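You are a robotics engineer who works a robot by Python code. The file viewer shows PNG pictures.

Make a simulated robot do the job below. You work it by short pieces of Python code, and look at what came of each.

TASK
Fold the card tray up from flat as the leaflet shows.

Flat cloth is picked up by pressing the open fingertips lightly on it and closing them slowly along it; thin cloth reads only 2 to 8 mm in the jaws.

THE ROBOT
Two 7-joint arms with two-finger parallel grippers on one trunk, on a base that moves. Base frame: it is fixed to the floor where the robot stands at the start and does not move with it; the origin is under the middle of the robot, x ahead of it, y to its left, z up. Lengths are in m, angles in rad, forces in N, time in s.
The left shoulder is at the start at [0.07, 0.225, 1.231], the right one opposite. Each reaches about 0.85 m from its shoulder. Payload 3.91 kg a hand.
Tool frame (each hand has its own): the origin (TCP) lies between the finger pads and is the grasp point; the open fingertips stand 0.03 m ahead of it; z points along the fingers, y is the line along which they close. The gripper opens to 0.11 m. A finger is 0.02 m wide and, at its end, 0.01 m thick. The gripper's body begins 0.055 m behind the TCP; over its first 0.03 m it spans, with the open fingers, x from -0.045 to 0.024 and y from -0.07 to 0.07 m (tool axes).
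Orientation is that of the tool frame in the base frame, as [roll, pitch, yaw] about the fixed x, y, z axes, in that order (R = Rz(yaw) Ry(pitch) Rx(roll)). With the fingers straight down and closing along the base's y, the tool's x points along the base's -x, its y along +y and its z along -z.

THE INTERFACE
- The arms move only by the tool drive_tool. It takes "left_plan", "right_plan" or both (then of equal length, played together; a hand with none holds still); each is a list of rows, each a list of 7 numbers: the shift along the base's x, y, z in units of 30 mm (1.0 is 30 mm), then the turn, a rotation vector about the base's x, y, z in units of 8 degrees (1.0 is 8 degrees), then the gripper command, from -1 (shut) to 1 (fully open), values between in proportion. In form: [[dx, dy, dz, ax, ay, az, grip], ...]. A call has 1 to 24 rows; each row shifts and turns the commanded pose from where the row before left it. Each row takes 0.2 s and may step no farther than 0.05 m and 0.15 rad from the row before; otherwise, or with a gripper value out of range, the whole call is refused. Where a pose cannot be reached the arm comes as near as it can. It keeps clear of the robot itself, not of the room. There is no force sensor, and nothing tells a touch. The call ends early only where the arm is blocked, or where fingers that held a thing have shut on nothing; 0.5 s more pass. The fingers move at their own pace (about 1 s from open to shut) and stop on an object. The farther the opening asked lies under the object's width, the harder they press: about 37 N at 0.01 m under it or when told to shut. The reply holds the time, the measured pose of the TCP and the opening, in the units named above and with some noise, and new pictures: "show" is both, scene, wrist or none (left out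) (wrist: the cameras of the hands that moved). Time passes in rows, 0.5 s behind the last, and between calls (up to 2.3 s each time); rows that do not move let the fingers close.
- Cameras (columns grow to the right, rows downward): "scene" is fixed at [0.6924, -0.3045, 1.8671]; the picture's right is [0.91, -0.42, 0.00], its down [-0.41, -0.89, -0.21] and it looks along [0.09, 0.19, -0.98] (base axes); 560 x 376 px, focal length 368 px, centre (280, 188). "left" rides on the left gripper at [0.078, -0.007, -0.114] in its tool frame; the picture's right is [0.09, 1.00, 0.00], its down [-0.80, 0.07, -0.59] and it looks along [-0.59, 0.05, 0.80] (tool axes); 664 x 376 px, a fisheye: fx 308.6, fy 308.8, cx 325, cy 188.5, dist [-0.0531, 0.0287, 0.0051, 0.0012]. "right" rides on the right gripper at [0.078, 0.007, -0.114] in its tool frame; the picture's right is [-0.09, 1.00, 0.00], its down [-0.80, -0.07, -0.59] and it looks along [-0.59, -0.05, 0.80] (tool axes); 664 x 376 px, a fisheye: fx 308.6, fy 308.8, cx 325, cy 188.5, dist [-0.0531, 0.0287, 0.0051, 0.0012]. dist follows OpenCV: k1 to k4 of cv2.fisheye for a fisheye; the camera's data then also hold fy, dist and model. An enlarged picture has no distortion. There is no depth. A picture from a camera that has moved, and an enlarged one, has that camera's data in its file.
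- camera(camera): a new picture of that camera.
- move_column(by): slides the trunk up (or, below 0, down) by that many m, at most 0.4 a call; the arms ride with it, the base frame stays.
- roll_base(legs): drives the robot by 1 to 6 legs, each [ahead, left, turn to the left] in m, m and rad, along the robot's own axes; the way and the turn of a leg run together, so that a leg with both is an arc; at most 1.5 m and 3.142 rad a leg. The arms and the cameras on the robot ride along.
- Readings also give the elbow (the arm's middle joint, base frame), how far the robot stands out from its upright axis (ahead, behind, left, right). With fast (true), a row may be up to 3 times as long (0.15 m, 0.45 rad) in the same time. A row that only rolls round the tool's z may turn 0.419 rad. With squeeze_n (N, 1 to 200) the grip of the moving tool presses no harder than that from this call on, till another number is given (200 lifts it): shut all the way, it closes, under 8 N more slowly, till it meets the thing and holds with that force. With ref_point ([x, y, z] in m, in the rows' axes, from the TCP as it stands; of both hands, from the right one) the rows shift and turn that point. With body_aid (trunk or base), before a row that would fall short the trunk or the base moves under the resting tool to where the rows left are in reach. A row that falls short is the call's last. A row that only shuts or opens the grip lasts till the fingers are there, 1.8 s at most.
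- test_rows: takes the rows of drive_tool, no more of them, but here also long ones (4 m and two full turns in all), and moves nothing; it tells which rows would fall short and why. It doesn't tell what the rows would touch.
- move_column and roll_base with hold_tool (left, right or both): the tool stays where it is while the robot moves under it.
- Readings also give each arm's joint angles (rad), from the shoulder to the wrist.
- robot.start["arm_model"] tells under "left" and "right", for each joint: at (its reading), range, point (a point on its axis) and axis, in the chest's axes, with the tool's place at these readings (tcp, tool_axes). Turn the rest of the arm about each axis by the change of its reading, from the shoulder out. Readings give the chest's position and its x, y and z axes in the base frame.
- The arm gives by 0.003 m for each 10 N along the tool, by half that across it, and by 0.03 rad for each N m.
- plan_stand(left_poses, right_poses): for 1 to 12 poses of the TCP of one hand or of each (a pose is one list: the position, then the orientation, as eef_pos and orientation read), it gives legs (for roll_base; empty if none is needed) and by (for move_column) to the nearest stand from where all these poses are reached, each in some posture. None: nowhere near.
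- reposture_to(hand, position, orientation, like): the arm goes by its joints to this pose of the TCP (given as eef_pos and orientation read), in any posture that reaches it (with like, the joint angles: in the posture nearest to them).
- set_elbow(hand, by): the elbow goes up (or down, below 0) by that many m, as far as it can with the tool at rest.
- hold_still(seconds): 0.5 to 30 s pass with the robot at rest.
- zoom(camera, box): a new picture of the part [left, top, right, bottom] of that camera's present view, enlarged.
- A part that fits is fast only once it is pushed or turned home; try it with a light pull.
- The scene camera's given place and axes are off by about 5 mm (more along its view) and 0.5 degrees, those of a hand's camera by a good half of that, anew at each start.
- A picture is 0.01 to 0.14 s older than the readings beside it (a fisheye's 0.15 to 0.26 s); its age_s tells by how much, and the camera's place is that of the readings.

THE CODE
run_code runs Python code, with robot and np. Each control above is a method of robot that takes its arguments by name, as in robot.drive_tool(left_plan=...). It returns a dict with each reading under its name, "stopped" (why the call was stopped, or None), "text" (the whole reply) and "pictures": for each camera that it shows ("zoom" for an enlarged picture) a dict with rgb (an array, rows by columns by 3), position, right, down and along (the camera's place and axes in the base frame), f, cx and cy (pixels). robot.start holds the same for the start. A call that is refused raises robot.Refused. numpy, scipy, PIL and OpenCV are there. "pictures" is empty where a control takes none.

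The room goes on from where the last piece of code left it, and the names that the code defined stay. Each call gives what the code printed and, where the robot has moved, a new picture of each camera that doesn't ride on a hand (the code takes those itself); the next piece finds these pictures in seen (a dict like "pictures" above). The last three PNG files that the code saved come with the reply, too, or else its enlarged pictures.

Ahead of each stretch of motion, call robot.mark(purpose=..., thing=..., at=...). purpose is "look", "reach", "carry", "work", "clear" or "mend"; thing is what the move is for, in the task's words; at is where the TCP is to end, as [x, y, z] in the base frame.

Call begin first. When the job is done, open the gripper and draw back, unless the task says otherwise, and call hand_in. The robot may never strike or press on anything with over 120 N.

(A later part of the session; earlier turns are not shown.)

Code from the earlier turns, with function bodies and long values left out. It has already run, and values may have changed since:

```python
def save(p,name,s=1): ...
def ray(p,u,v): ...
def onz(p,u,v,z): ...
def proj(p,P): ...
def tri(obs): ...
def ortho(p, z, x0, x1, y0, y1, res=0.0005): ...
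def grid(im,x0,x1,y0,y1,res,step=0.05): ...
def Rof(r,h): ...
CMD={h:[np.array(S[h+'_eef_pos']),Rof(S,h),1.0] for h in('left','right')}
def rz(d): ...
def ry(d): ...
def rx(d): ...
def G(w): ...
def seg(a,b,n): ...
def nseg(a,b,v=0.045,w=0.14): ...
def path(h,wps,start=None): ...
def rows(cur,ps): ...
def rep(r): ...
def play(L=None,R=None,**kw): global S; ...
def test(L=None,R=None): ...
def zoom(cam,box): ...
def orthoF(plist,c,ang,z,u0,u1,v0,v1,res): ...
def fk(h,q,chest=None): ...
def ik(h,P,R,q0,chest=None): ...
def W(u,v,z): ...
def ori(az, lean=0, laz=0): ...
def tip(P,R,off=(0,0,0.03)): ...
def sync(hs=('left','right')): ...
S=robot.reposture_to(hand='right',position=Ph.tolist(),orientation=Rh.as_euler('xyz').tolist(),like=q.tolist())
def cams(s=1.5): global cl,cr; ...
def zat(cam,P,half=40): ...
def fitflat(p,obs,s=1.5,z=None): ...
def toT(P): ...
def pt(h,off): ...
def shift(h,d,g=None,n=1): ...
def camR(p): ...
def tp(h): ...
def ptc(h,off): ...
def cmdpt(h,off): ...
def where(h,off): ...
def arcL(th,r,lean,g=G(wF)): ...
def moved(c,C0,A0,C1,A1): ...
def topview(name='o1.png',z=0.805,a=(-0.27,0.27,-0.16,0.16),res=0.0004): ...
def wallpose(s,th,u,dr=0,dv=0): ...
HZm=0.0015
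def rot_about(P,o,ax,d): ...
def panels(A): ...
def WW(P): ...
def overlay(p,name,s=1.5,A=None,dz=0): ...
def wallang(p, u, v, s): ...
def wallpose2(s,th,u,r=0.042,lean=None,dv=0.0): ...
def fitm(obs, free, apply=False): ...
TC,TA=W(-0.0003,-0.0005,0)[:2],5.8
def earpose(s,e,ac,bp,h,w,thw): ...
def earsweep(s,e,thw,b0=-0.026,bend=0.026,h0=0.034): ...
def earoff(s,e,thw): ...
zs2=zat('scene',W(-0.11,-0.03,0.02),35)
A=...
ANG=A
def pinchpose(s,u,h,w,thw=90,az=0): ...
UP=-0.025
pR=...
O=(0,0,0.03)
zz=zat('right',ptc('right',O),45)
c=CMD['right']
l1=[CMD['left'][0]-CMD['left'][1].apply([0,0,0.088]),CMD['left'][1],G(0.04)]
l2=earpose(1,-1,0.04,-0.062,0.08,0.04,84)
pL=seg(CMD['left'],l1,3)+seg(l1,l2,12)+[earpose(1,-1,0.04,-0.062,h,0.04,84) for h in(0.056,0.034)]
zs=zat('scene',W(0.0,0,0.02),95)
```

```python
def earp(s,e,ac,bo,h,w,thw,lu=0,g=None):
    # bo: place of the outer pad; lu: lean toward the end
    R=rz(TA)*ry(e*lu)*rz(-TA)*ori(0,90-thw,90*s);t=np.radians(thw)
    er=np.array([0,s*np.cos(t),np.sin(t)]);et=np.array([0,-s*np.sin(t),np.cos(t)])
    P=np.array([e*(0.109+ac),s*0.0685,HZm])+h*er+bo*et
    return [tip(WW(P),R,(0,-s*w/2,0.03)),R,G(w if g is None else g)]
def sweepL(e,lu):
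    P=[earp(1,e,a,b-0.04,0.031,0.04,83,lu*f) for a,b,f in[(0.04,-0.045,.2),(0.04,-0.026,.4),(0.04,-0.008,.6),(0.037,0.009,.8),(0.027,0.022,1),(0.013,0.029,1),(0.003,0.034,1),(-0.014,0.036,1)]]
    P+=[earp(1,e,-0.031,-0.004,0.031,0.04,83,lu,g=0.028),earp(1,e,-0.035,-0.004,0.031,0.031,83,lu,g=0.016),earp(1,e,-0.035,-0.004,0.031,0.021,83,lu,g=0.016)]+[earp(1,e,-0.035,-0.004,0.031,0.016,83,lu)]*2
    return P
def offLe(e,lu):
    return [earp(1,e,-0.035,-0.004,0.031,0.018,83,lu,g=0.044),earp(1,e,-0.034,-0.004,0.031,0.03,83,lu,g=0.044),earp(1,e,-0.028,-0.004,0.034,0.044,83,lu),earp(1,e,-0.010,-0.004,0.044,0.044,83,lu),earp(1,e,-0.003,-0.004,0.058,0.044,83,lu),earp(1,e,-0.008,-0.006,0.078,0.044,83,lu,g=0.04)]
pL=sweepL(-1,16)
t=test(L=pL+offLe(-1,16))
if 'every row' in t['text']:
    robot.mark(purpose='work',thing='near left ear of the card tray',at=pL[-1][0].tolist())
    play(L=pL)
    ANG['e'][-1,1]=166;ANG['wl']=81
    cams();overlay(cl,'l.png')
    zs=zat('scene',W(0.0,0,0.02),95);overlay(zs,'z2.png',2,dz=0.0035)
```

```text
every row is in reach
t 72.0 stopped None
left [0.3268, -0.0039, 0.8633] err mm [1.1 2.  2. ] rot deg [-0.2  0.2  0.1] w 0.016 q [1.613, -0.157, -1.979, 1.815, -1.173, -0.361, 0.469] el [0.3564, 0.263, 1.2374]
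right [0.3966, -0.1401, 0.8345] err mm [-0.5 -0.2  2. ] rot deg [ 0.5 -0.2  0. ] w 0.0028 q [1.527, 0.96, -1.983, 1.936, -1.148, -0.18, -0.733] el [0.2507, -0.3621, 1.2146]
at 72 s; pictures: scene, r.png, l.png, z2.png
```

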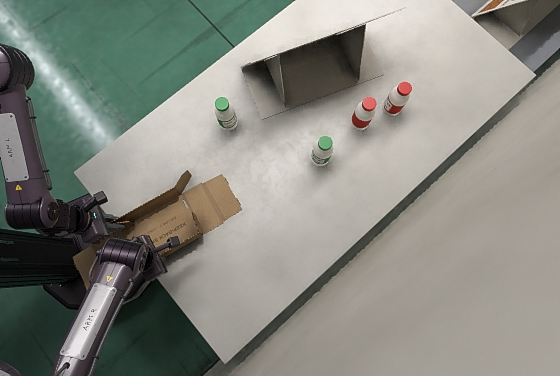

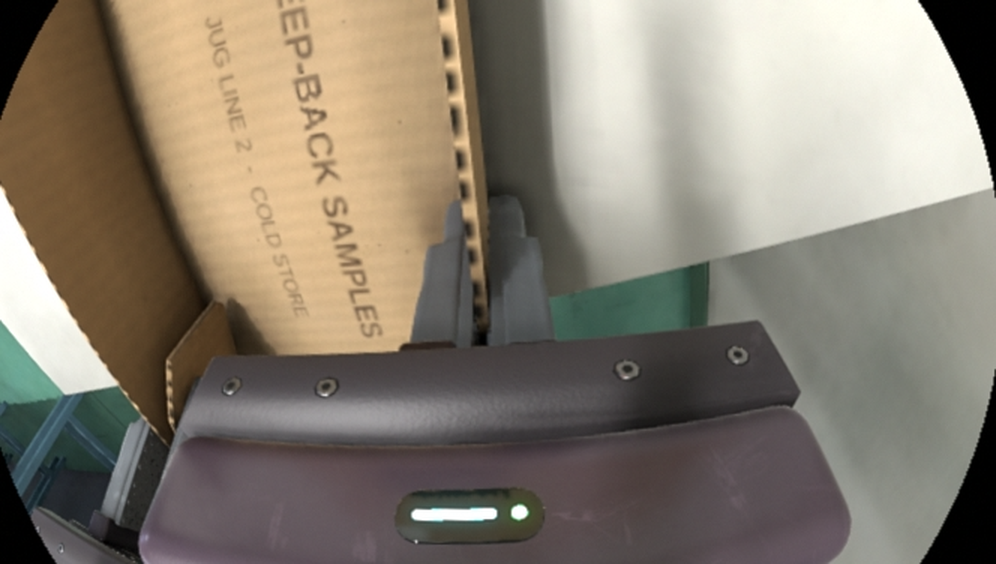

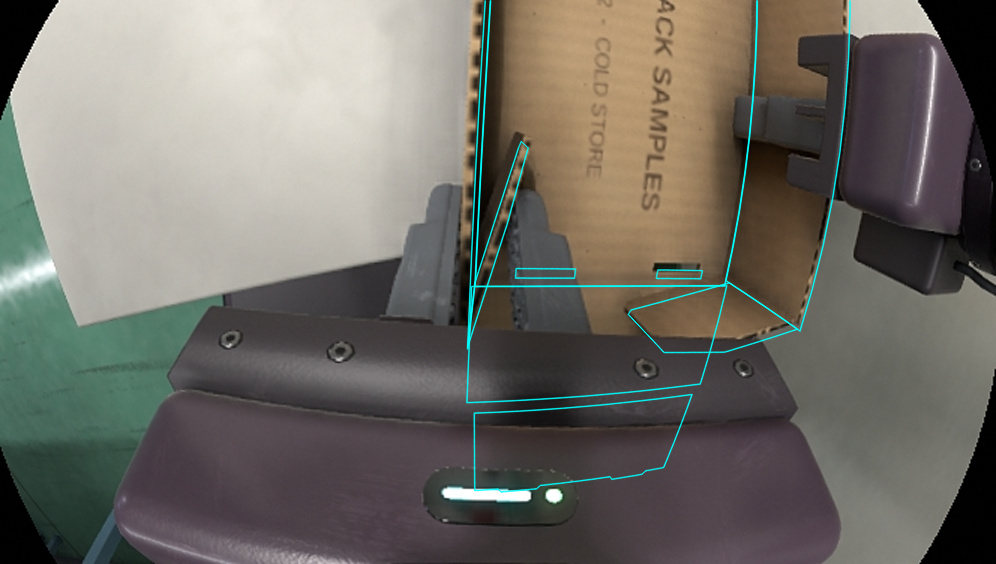

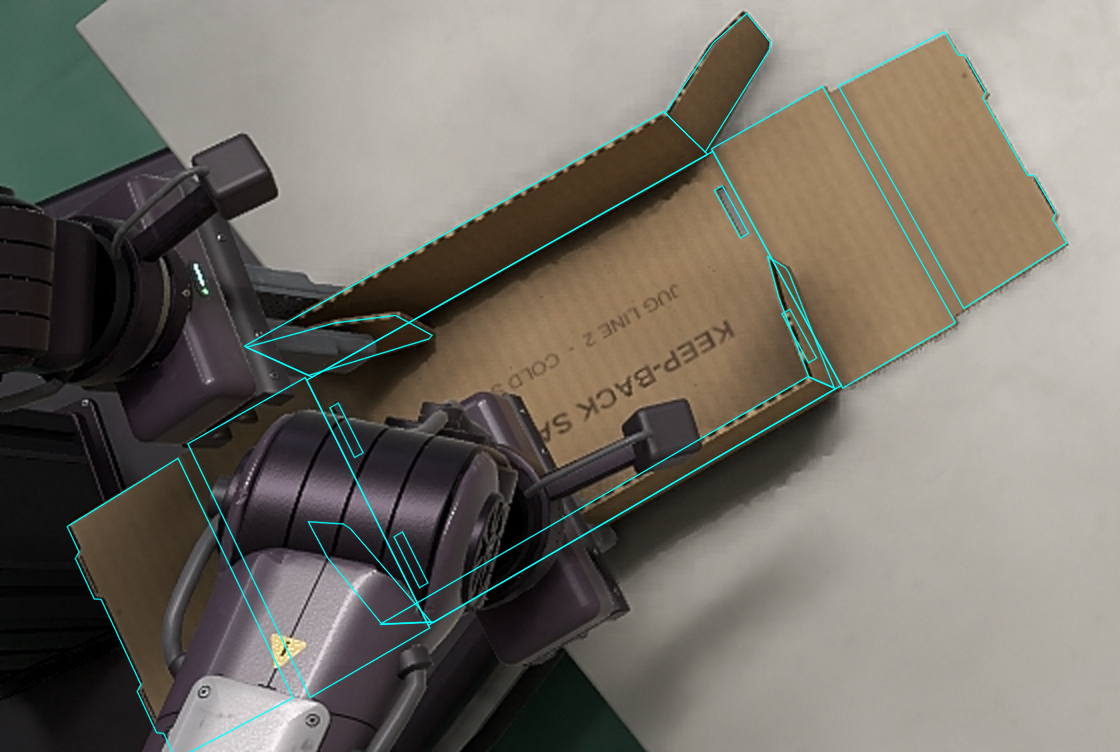

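```python
pL=offLe(-1,16);l2=earp(1,1,0.04,-0.102,0.078,0.04,83)
pL+=seg(pL[-1],l2,7)+[earp(1,1,0.04,-0.103,h,0.04,83) for h in(0.055,0.034)]
t=test(L=pL+sweepL(1,0))
if 'every row' in t['text']:
    robot.mark(purpose='reach',thing='far left ear of the card tray',at=pL[-1][0].tolist())
    play(L=pL)
    ANG['e'][-1,1]=85;ANG['wl']=78
    cams();overlay(cl,'l.png')
    zs=zat('scene',W(0.0,0,0.02),95);overlay(zs,'z2.png',2,dz=0.0035)
```

```text
every row is in reach
t 75.5 stopped None
left [0.5466, 0.1046, 0.8562] err mm [-0.7  0.9  1.3] rot deg [-0.1  0.  -0.1] w 0.0398 q [1.604, 0.117, -2.047, 1.173, -1.021, 0.25, -0.349] el [0.3653, 0.3399, 1.2322]
right [0.3966, -0.1398, 0.8345] err mm [-0.5  0.1  2. ] rot deg [ 0.6 -0.2  0.2] w 0.0028 q [1.529, 0.965, -1.983, 1.939, -1.148, -0.178, -0.735] el [0.2502, -0.3627, 1.2157]
at 76 s; pictures: scene, r.png, l.png, z2.png
```

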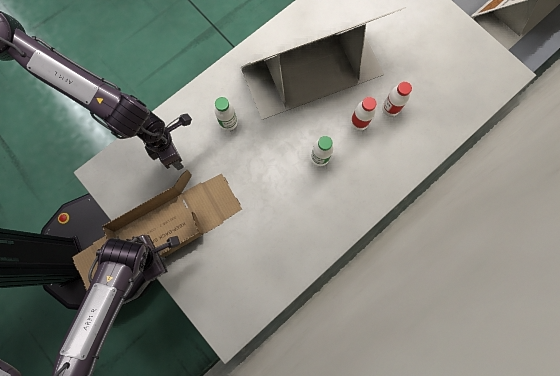

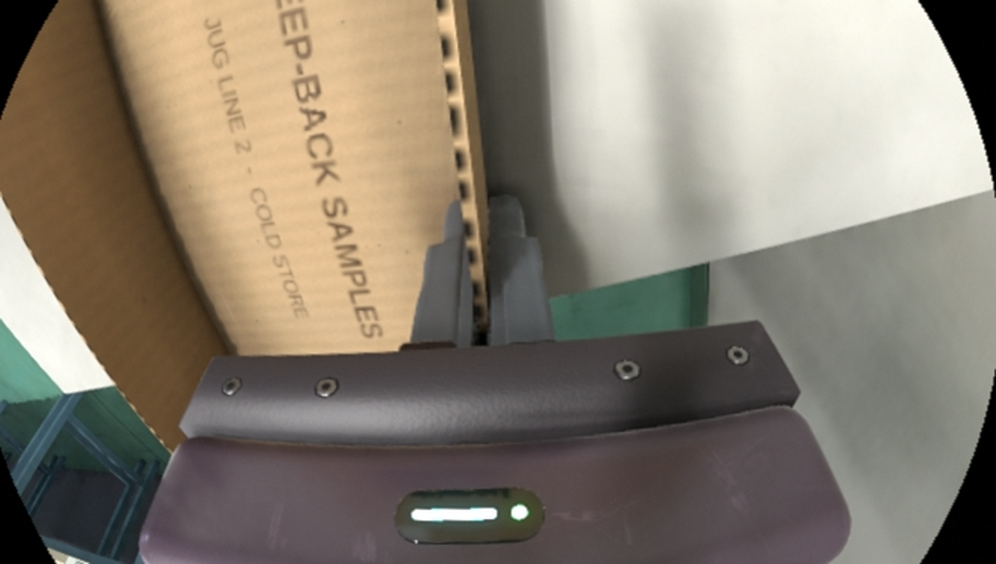

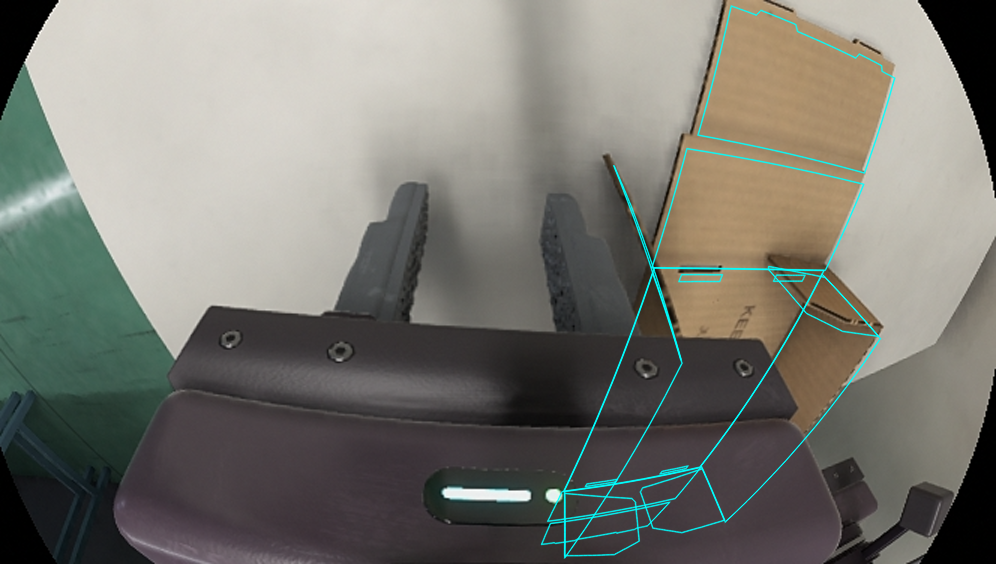

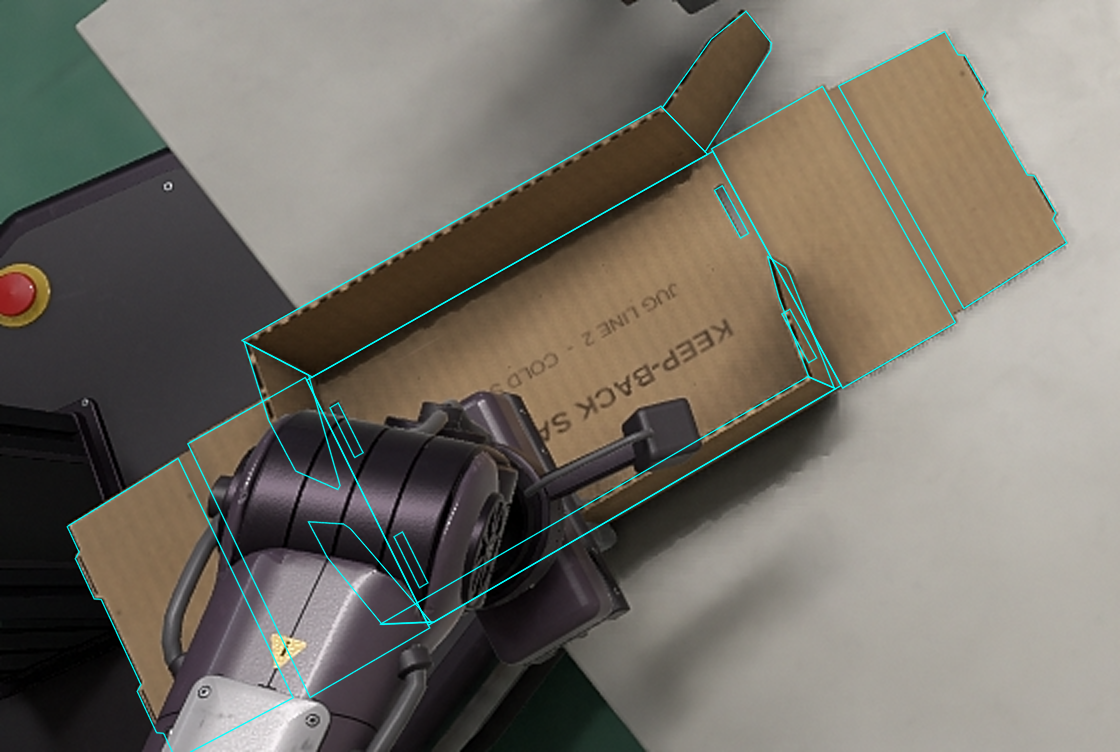

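```python
pL=sweepL(1,0)
robot.mark(purpose='work',thing='far left ear of the card tray',at=pL[-1][0].tolist())
play(L=pL+offLe(1,0))
ANG['e'][1,1]=86;ANG['e'][-1,1]=87
cams();overlay(cl,'l.png')
zs=zat('scene',W(0.0,0,0.02),95);overlay(zs,'z2.png',2,dz=0.0035)
zz=zat('left',W(0.105,-0.04,0.02),60);save(zz,'z1.png',1.5)
```

```text
t 79.9 stopped None
left [0.5105, 0.0072, 0.9126] err mm [1.6 0.8 2. ] rot deg [ 0.   0.2 -0.1] w 0.04 q [1.674, -0.082, -1.943, 1.157, -1.134, 0.269, -0.182] el [0.3599, 0.2826, 1.2564]
right [0.3961, -0.1401, 0.8345] err mm [-1.  -0.2  2. ] rot deg [ 0.6 -0.1  0.2] w 0.0028 q [1.529, 0.962, -1.983, 1.939, -1.15, -0.18, -0.733] el [0.2528, -0.3589, 1.2144]
at 80 s; pictures: scene, l.png, z2.png, z1.png
```

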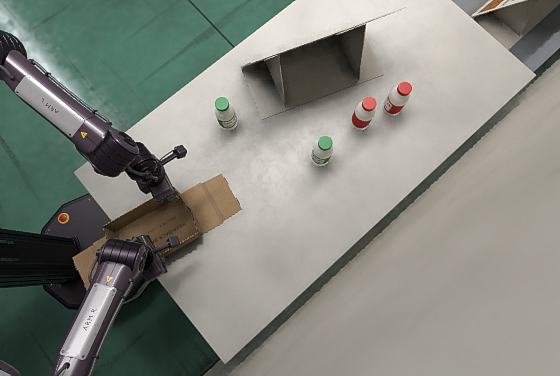

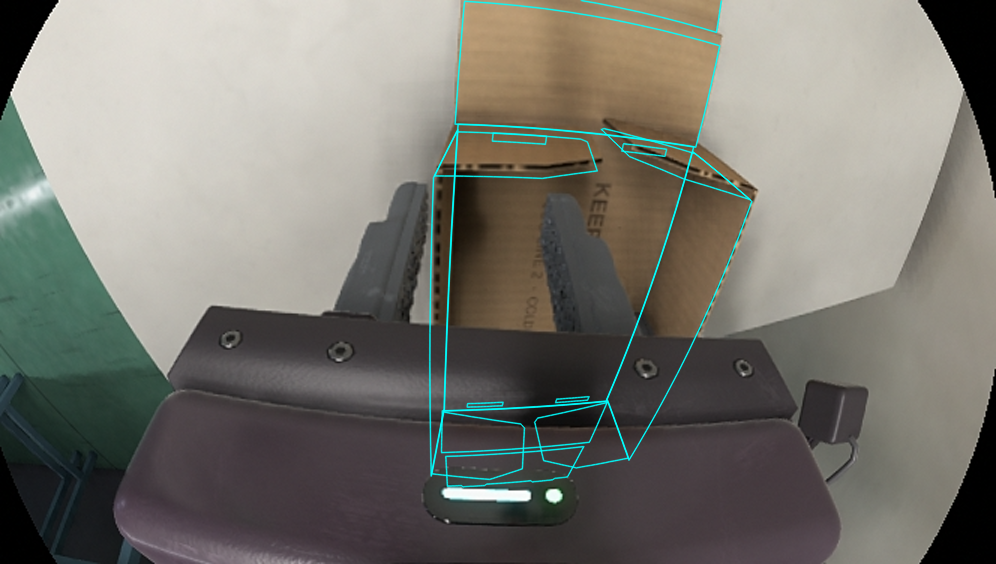

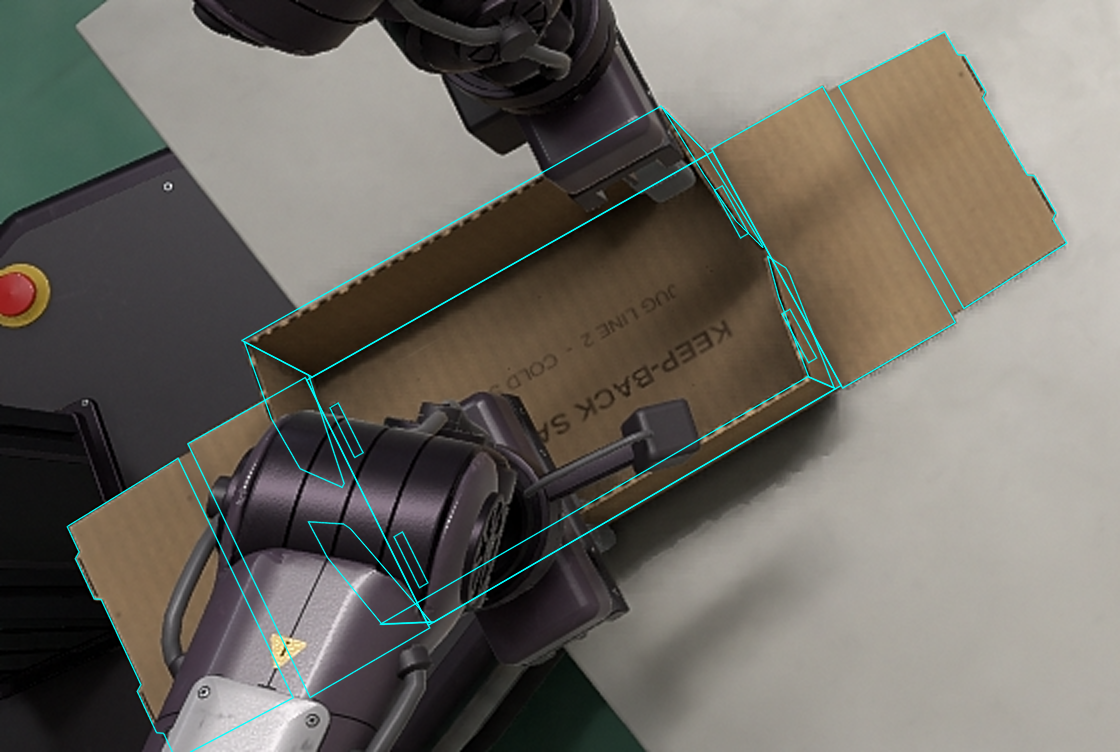

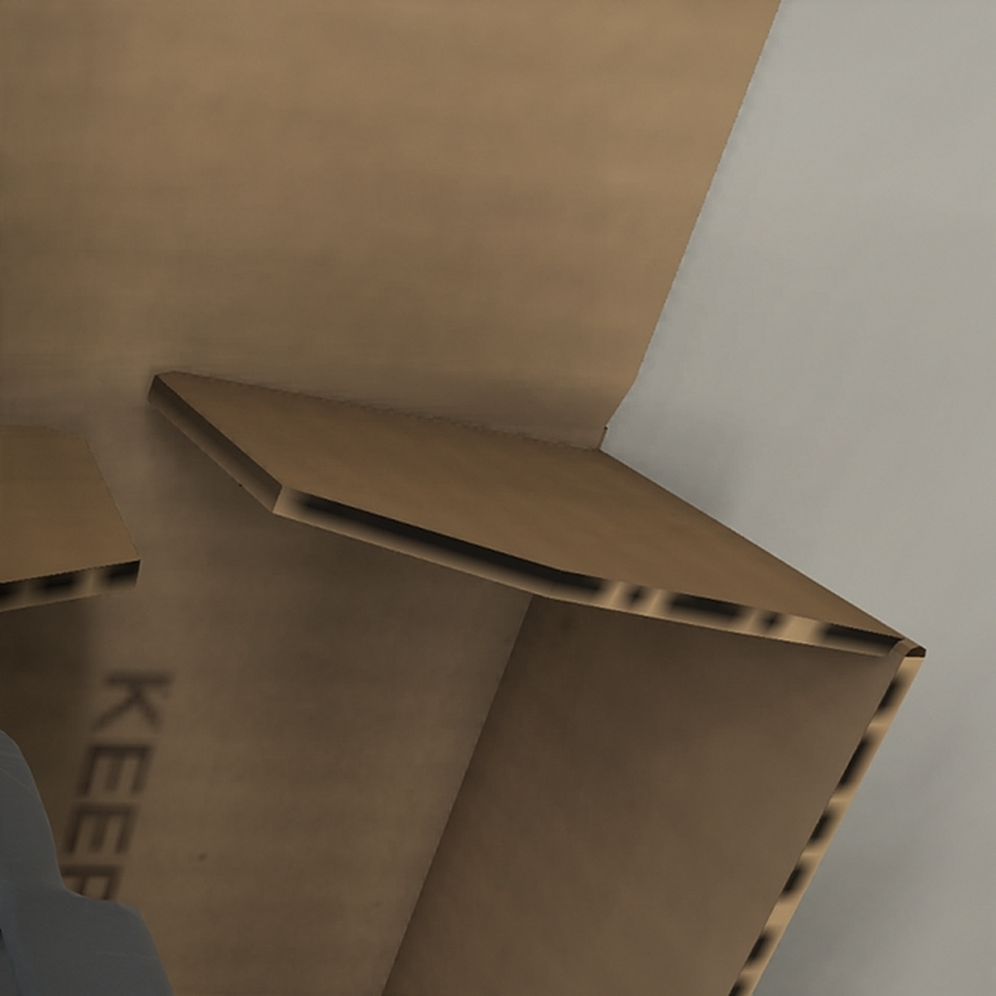

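```python
ANG['wl']=79
def sidepose(th,dv=0,dz=0,w=0.014):
    R=ori(0,45,90);t=np.radians(th);r=0.049
    a=r*np.cos(t)+0.0012*np.sin(t);z=HZm+r*np.sin(t)-0.0012*np.cos(t)
    return [tip(W(-0.112-a,0.0695+dv,z+dz),R,(0.0105,w/2+0.01,0.011)),R,G(w)]
s0=sidepose(0,dv=0.027,dz=0.004);s1=sidepose(0,dv=0.024,dz=-0.006);s2=sidepose(0,dz=-0.005)
from scipy.interpolate import CubicSpline
def curve(a,mids,b,n):
    P=np.array([a[0]]+list(mids)+[b[0]]);d=np.r_[0,np.cumsum(np.linalg.norm(np.diff(P,axis=0),axis=1))];cs=CubicSpline(d/d[-1],P,bc_type='natural')
    out=seg(a,b,n)
    for i,o in enumerate(out): o[0]=cs((i+1)/n)
    return out
pL=curve(CMD['left'],[W(-0.03,0.125,0.11),W(-0.15,0.135,0.075)],s0,9)+[s1,s2]
print([toT(p[0]).round(3).tolist() for p in pL])
pA=[sidepose(a) for a in(10,24,38,52,66,78,86,90)]
t=test(L=pL+pA)
if 'every row' in t['text']:
    robot.mark(purpose='reach',thing='near end wall of the card tray',at=pL[-1][0].tolist())
    play(L=pL)
    cams();overlay(cl,'l.png')
    zs=zat('scene',W(-0.1,0.03,0.02),70);overlay(zs,'z2.png',2,dz=0.0035)
```

```text
[[0.068, 0.084, 0.111], [0.034, 0.102, 0.111], [-0.002, 0.116, 0.111], [-0.042, 0.128, 0.109], [-0.085, 0.135, 0.105], [-0.123, 0.137, 0.094], [-0.151, 0.135, 0.073], [-0.165, 0.127, 0.04], [-0.172, 0.116, 0.0], [-0.172, 0.113, -0.01], [-0.172, 0.089, -0.009]]
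every row is in reach
t 82.7 stopped None
left [0.2383, 0.0042, 0.7917] err mm [2.9 1.9 0.6] rot deg [-0.3  0.   0. ] w 0.0141 q [1.075, 0.485, -2.136, 2.014, -0.065, -0.468, -0.579] el [0.2994, 0.4487, 1.0922]
right [0.3962, -0.1398, 0.8345] err mm [-0.9  0.1  2. ] rot deg [ 0.5 -0.1  0.2] w 0.0028 q [1.527, 0.962, -1.983, 1.934, -1.148, -0.176, -0.737] el [0.2511, -0.3591, 1.2167]
at 83 s; pictures: scene, r.png, l.png, z2.png
```

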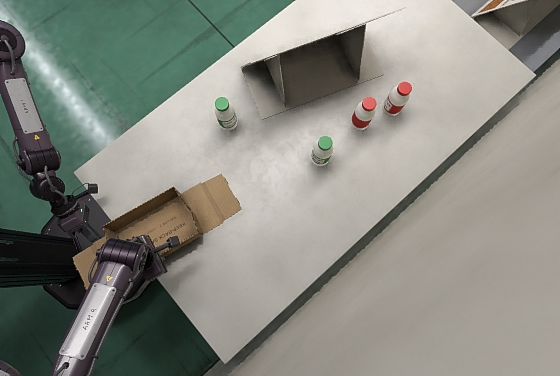

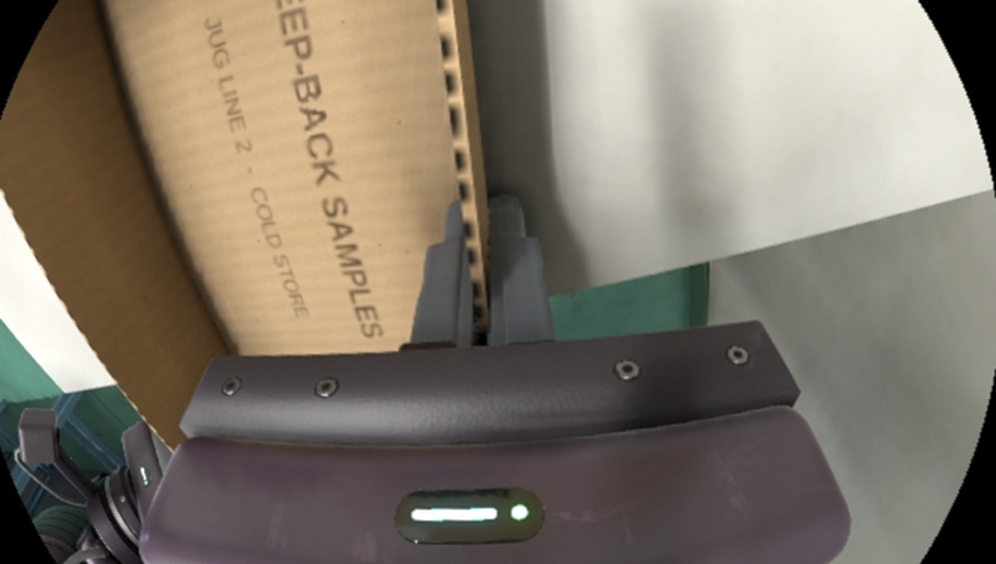

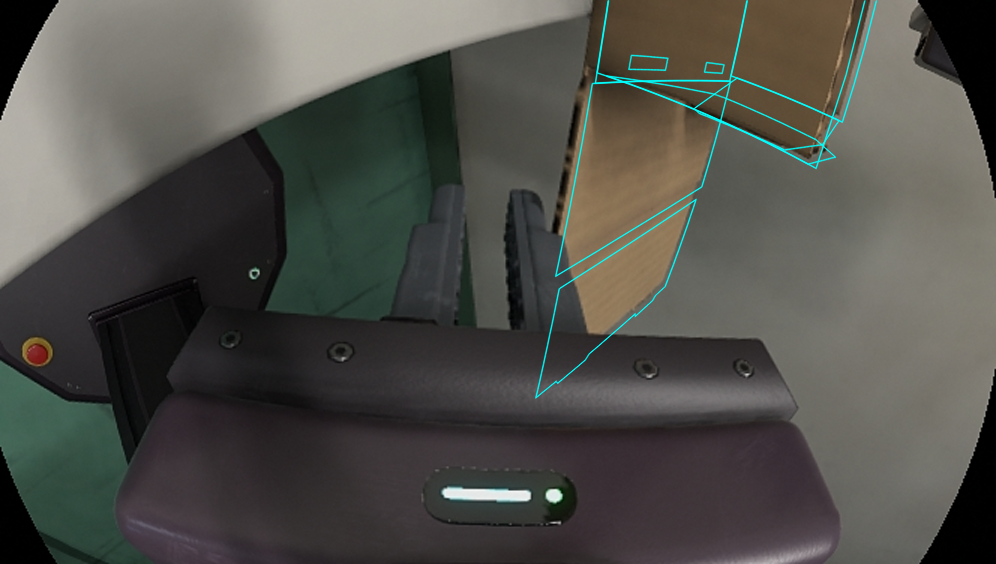

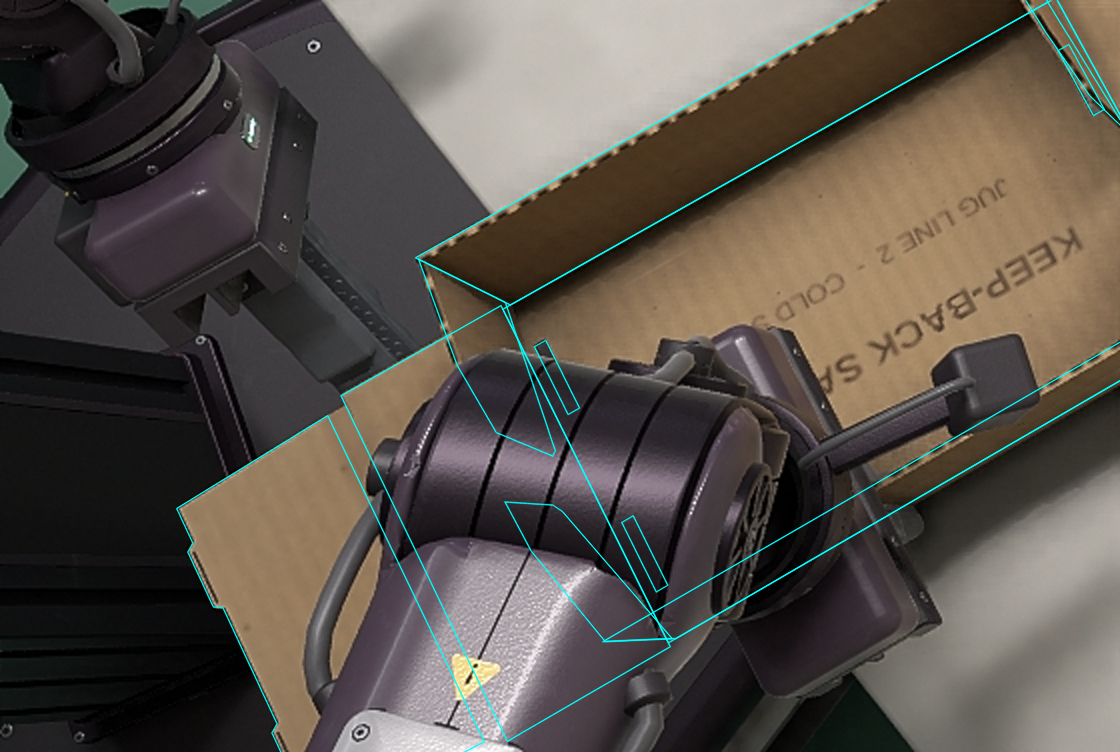

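```python
pA=[sidepose(a,dv=-0.002) for a in(0,12,26,40,54,67,78,87)]
robot.mark(purpose='work',thing='near end wall of the card tray',at=pA[-1][0].tolist())
play(L=pA)
ANG['end'][-1]=[88,0,0];ANG['e'][-1,-1]=88
cams();overlay(cl,'l.png')
zs=zat('scene',W(-0.1,0.03,0.02),70);overlay(zs,'z2.png',2,dz=0.0035)
```

```text
t 84.8 stopped None
left [0.2795, 0.0073, 0.8482] err mm [-1.1  2.4  2.1] rot deg [-0.1  0.  -0.1] w 0.014 q [1.232, 0.539, -2.032, 2.098, -0.258, -0.408, -0.405] el [0.3118, 0.4657, 1.1349]
right [0.3998, -0.1412, 0.8347] err mm [ 2.7 -1.3  2.2] rot deg [ 0.1 -0.3 -0. ] w 0.0028 q [1.529, 0.956, -1.983, 1.932, -1.154, -0.183, -0.728] el [0.2528, -0.3594, 1.2162]
at 85 s; pictures: scene, r.png, l.png, z2.png
```

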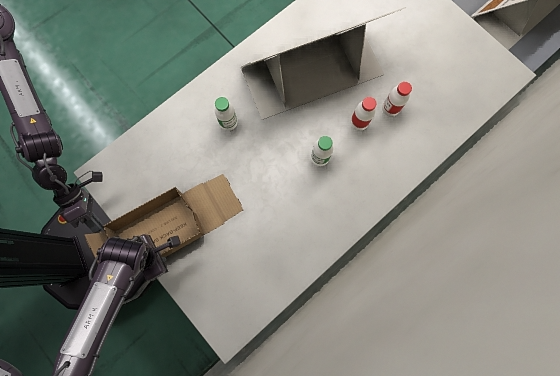

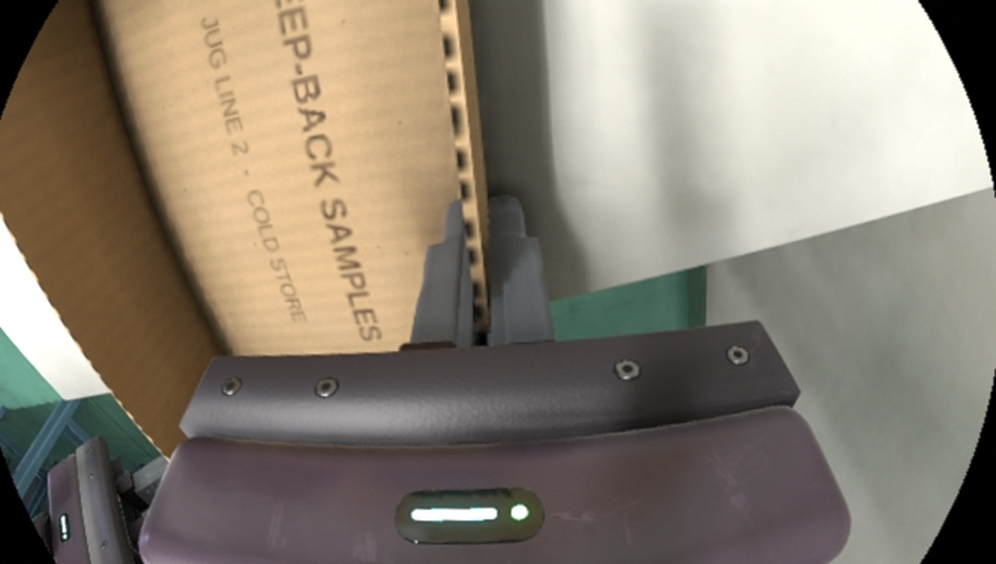

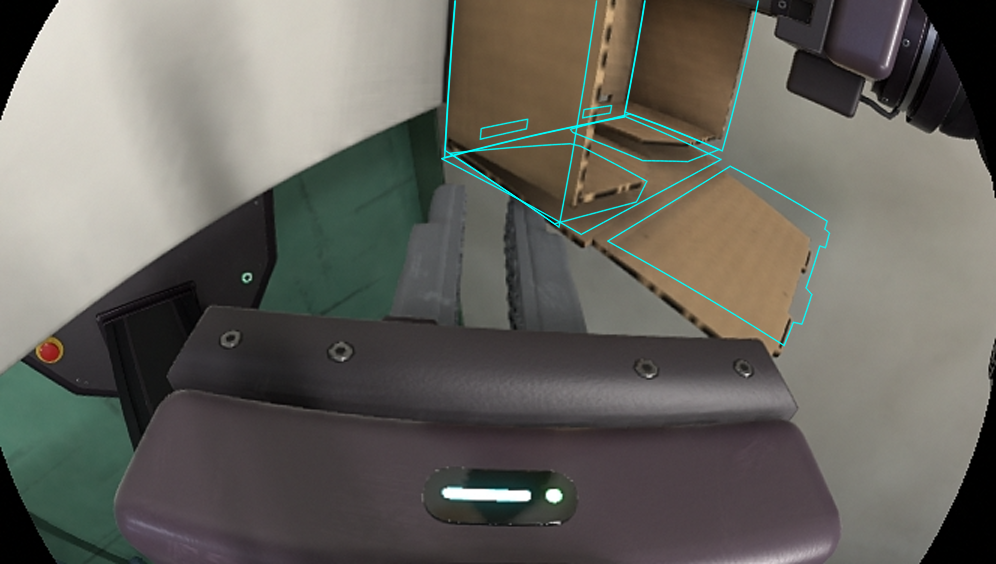

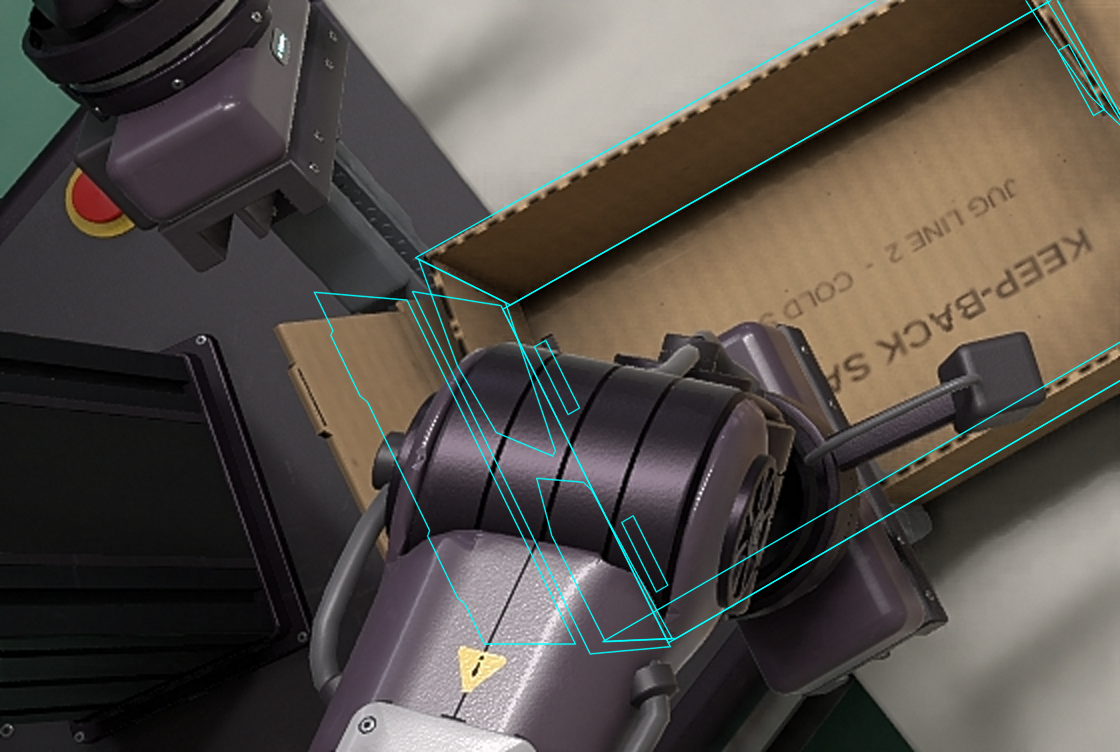

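```python
zz=zat('left',W(-0.11,-0.03,0.02),55);save(zz,'z1.png',1.5)
zz2=zat('left',W(-0.115,0.07,0.035),60);save(zz2,'z3.png',1.5)
topview()
where('left',O);where('right',O);print(S['chest position'],S['chest axes'])
```

```text
left is [-127.8   67.7   26. ] cmd [-126.3   66.1   24.9]
right is [-22.5 -69.1   4.2] cmd [-25.  -68.5   2.5]
[-0.0026, 0.0986, 1.2308] [[1.0, -0.0001, -0.0034], [0.0001, 1.0, 0.0008], [0.0034, -0.0008, 1.0]]
at 85 s; pictures: z1.png, z3.png, o1.png
```

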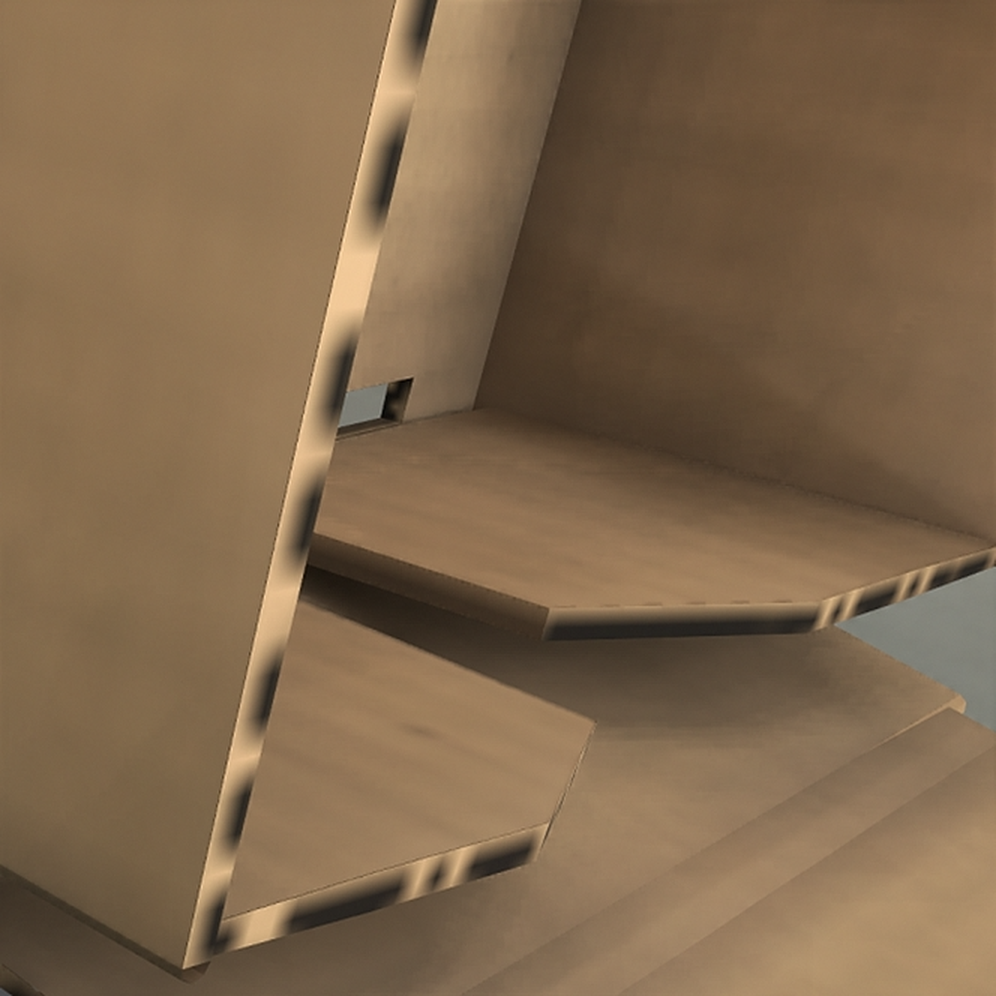

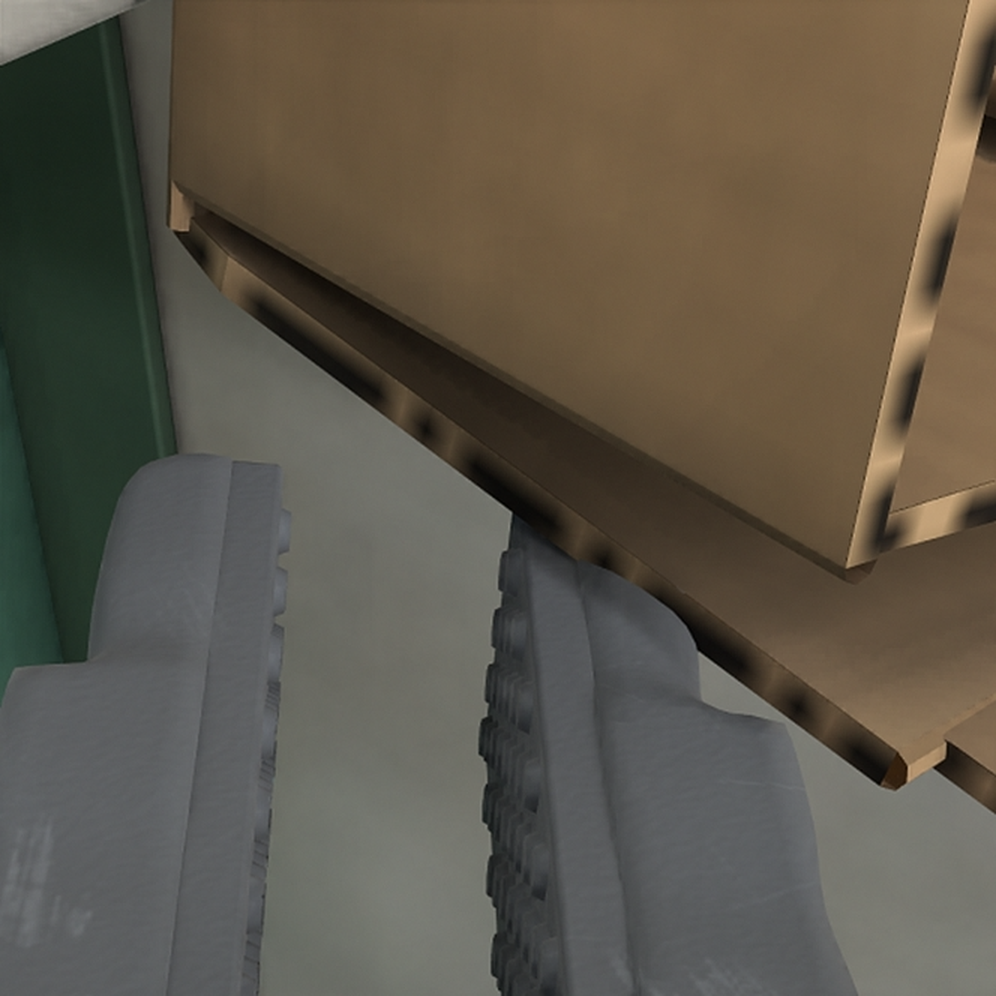

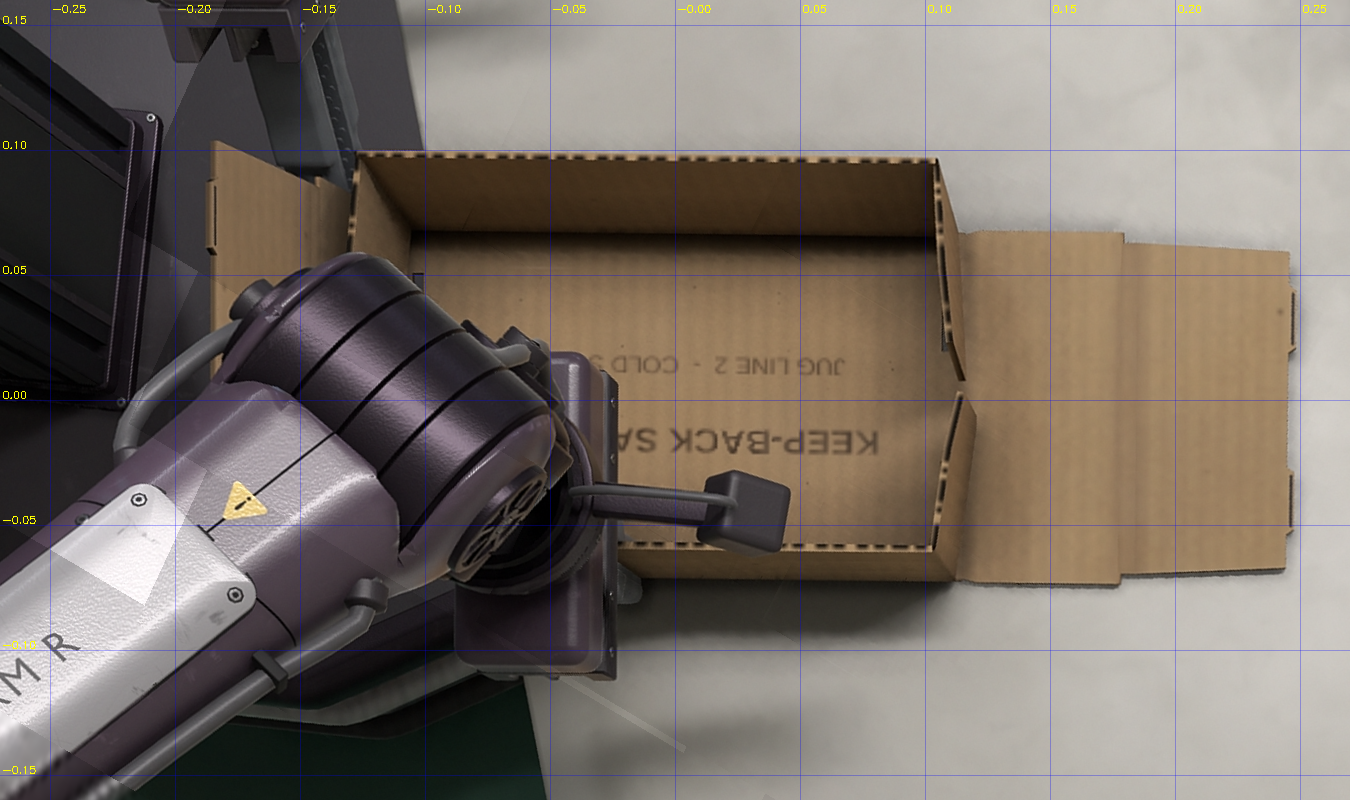

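```python
pA=[sidepose(a,dv=-0.002) for a in(94,98,98)]
play(L=pA)
cl=robot.camera(camera='left')['pictures']['left'];save(cl,'z1.png',1.5);where('left',O);where('right',O)
pB=[sidepose(a,dv=d) for a,d in((82,0),(62,0.001),(44,0.004),(34,0.016),(36,0.04))]
robot.mark(purpose='clear',thing='near end wall of the card tray',at=pB[-1][0].tolist())
play(L=pB);where('right',O)
ANG['end'][-1]=[45,0,0];ANG['e'][-1,-1]=84
cl=robot.camera(camera='left')['pictures']['left'];overlay(cl,'l.png')
topview()
```

```text
t 85.6 stopped None
left [0.2882, 0.0077, 0.8471] err mm [-1.8  1.9  1.2] rot deg [-0.1  0.2 -0.2] w 0.0136 q [1.239, 0.539, -2.023, 2.077, -0.271, -0.377, -0.4] el [0.3139, 0.4633, 1.1348]
right [0.3997, -0.1413, 0.8348] err mm [ 2.6 -1.4  2.3] rot deg [-0.1 -0.3 -0.5] w 0.0028 q [1.529, 0.955, -1.983, 1.93, -1.155, -0.183, -0.723] el [0.2528, -0.3594, 1.2162]
left is [-119.1   67.6   24.8] cmd [-116.9   66.1   24.7]
right is [-22.7 -68.7   3.7] cmd [-25.  -68.5   2.5]
t 87.1 stopped None
left [0.24, 0.0453, 0.8257] err mm [0.  2.3 0.6] rot deg [-0.3 -0.1  0.2] w 0.014 q [1.173, 0.654, -2.157, 2.178, -0.101, -0.445, -0.586] el [0.2879, 0.4963, 1.123]
right [0.3974, -0.1392, 0.834] err mm [0.3 0.7 1.5] rot deg [ 0.3 -0.3  0. ] w 0.0028 q [1.529, 0.958, -1.983, 1.936, -1.15, -0.182, -0.731] el [0.2528, -0.3594, 1.2162]
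right is [-24.  -68.6   3.5] cmd [-25.  -68.5   2.5]
at 87 s; pictures: scene, z1.png, l.png, o1.png
```

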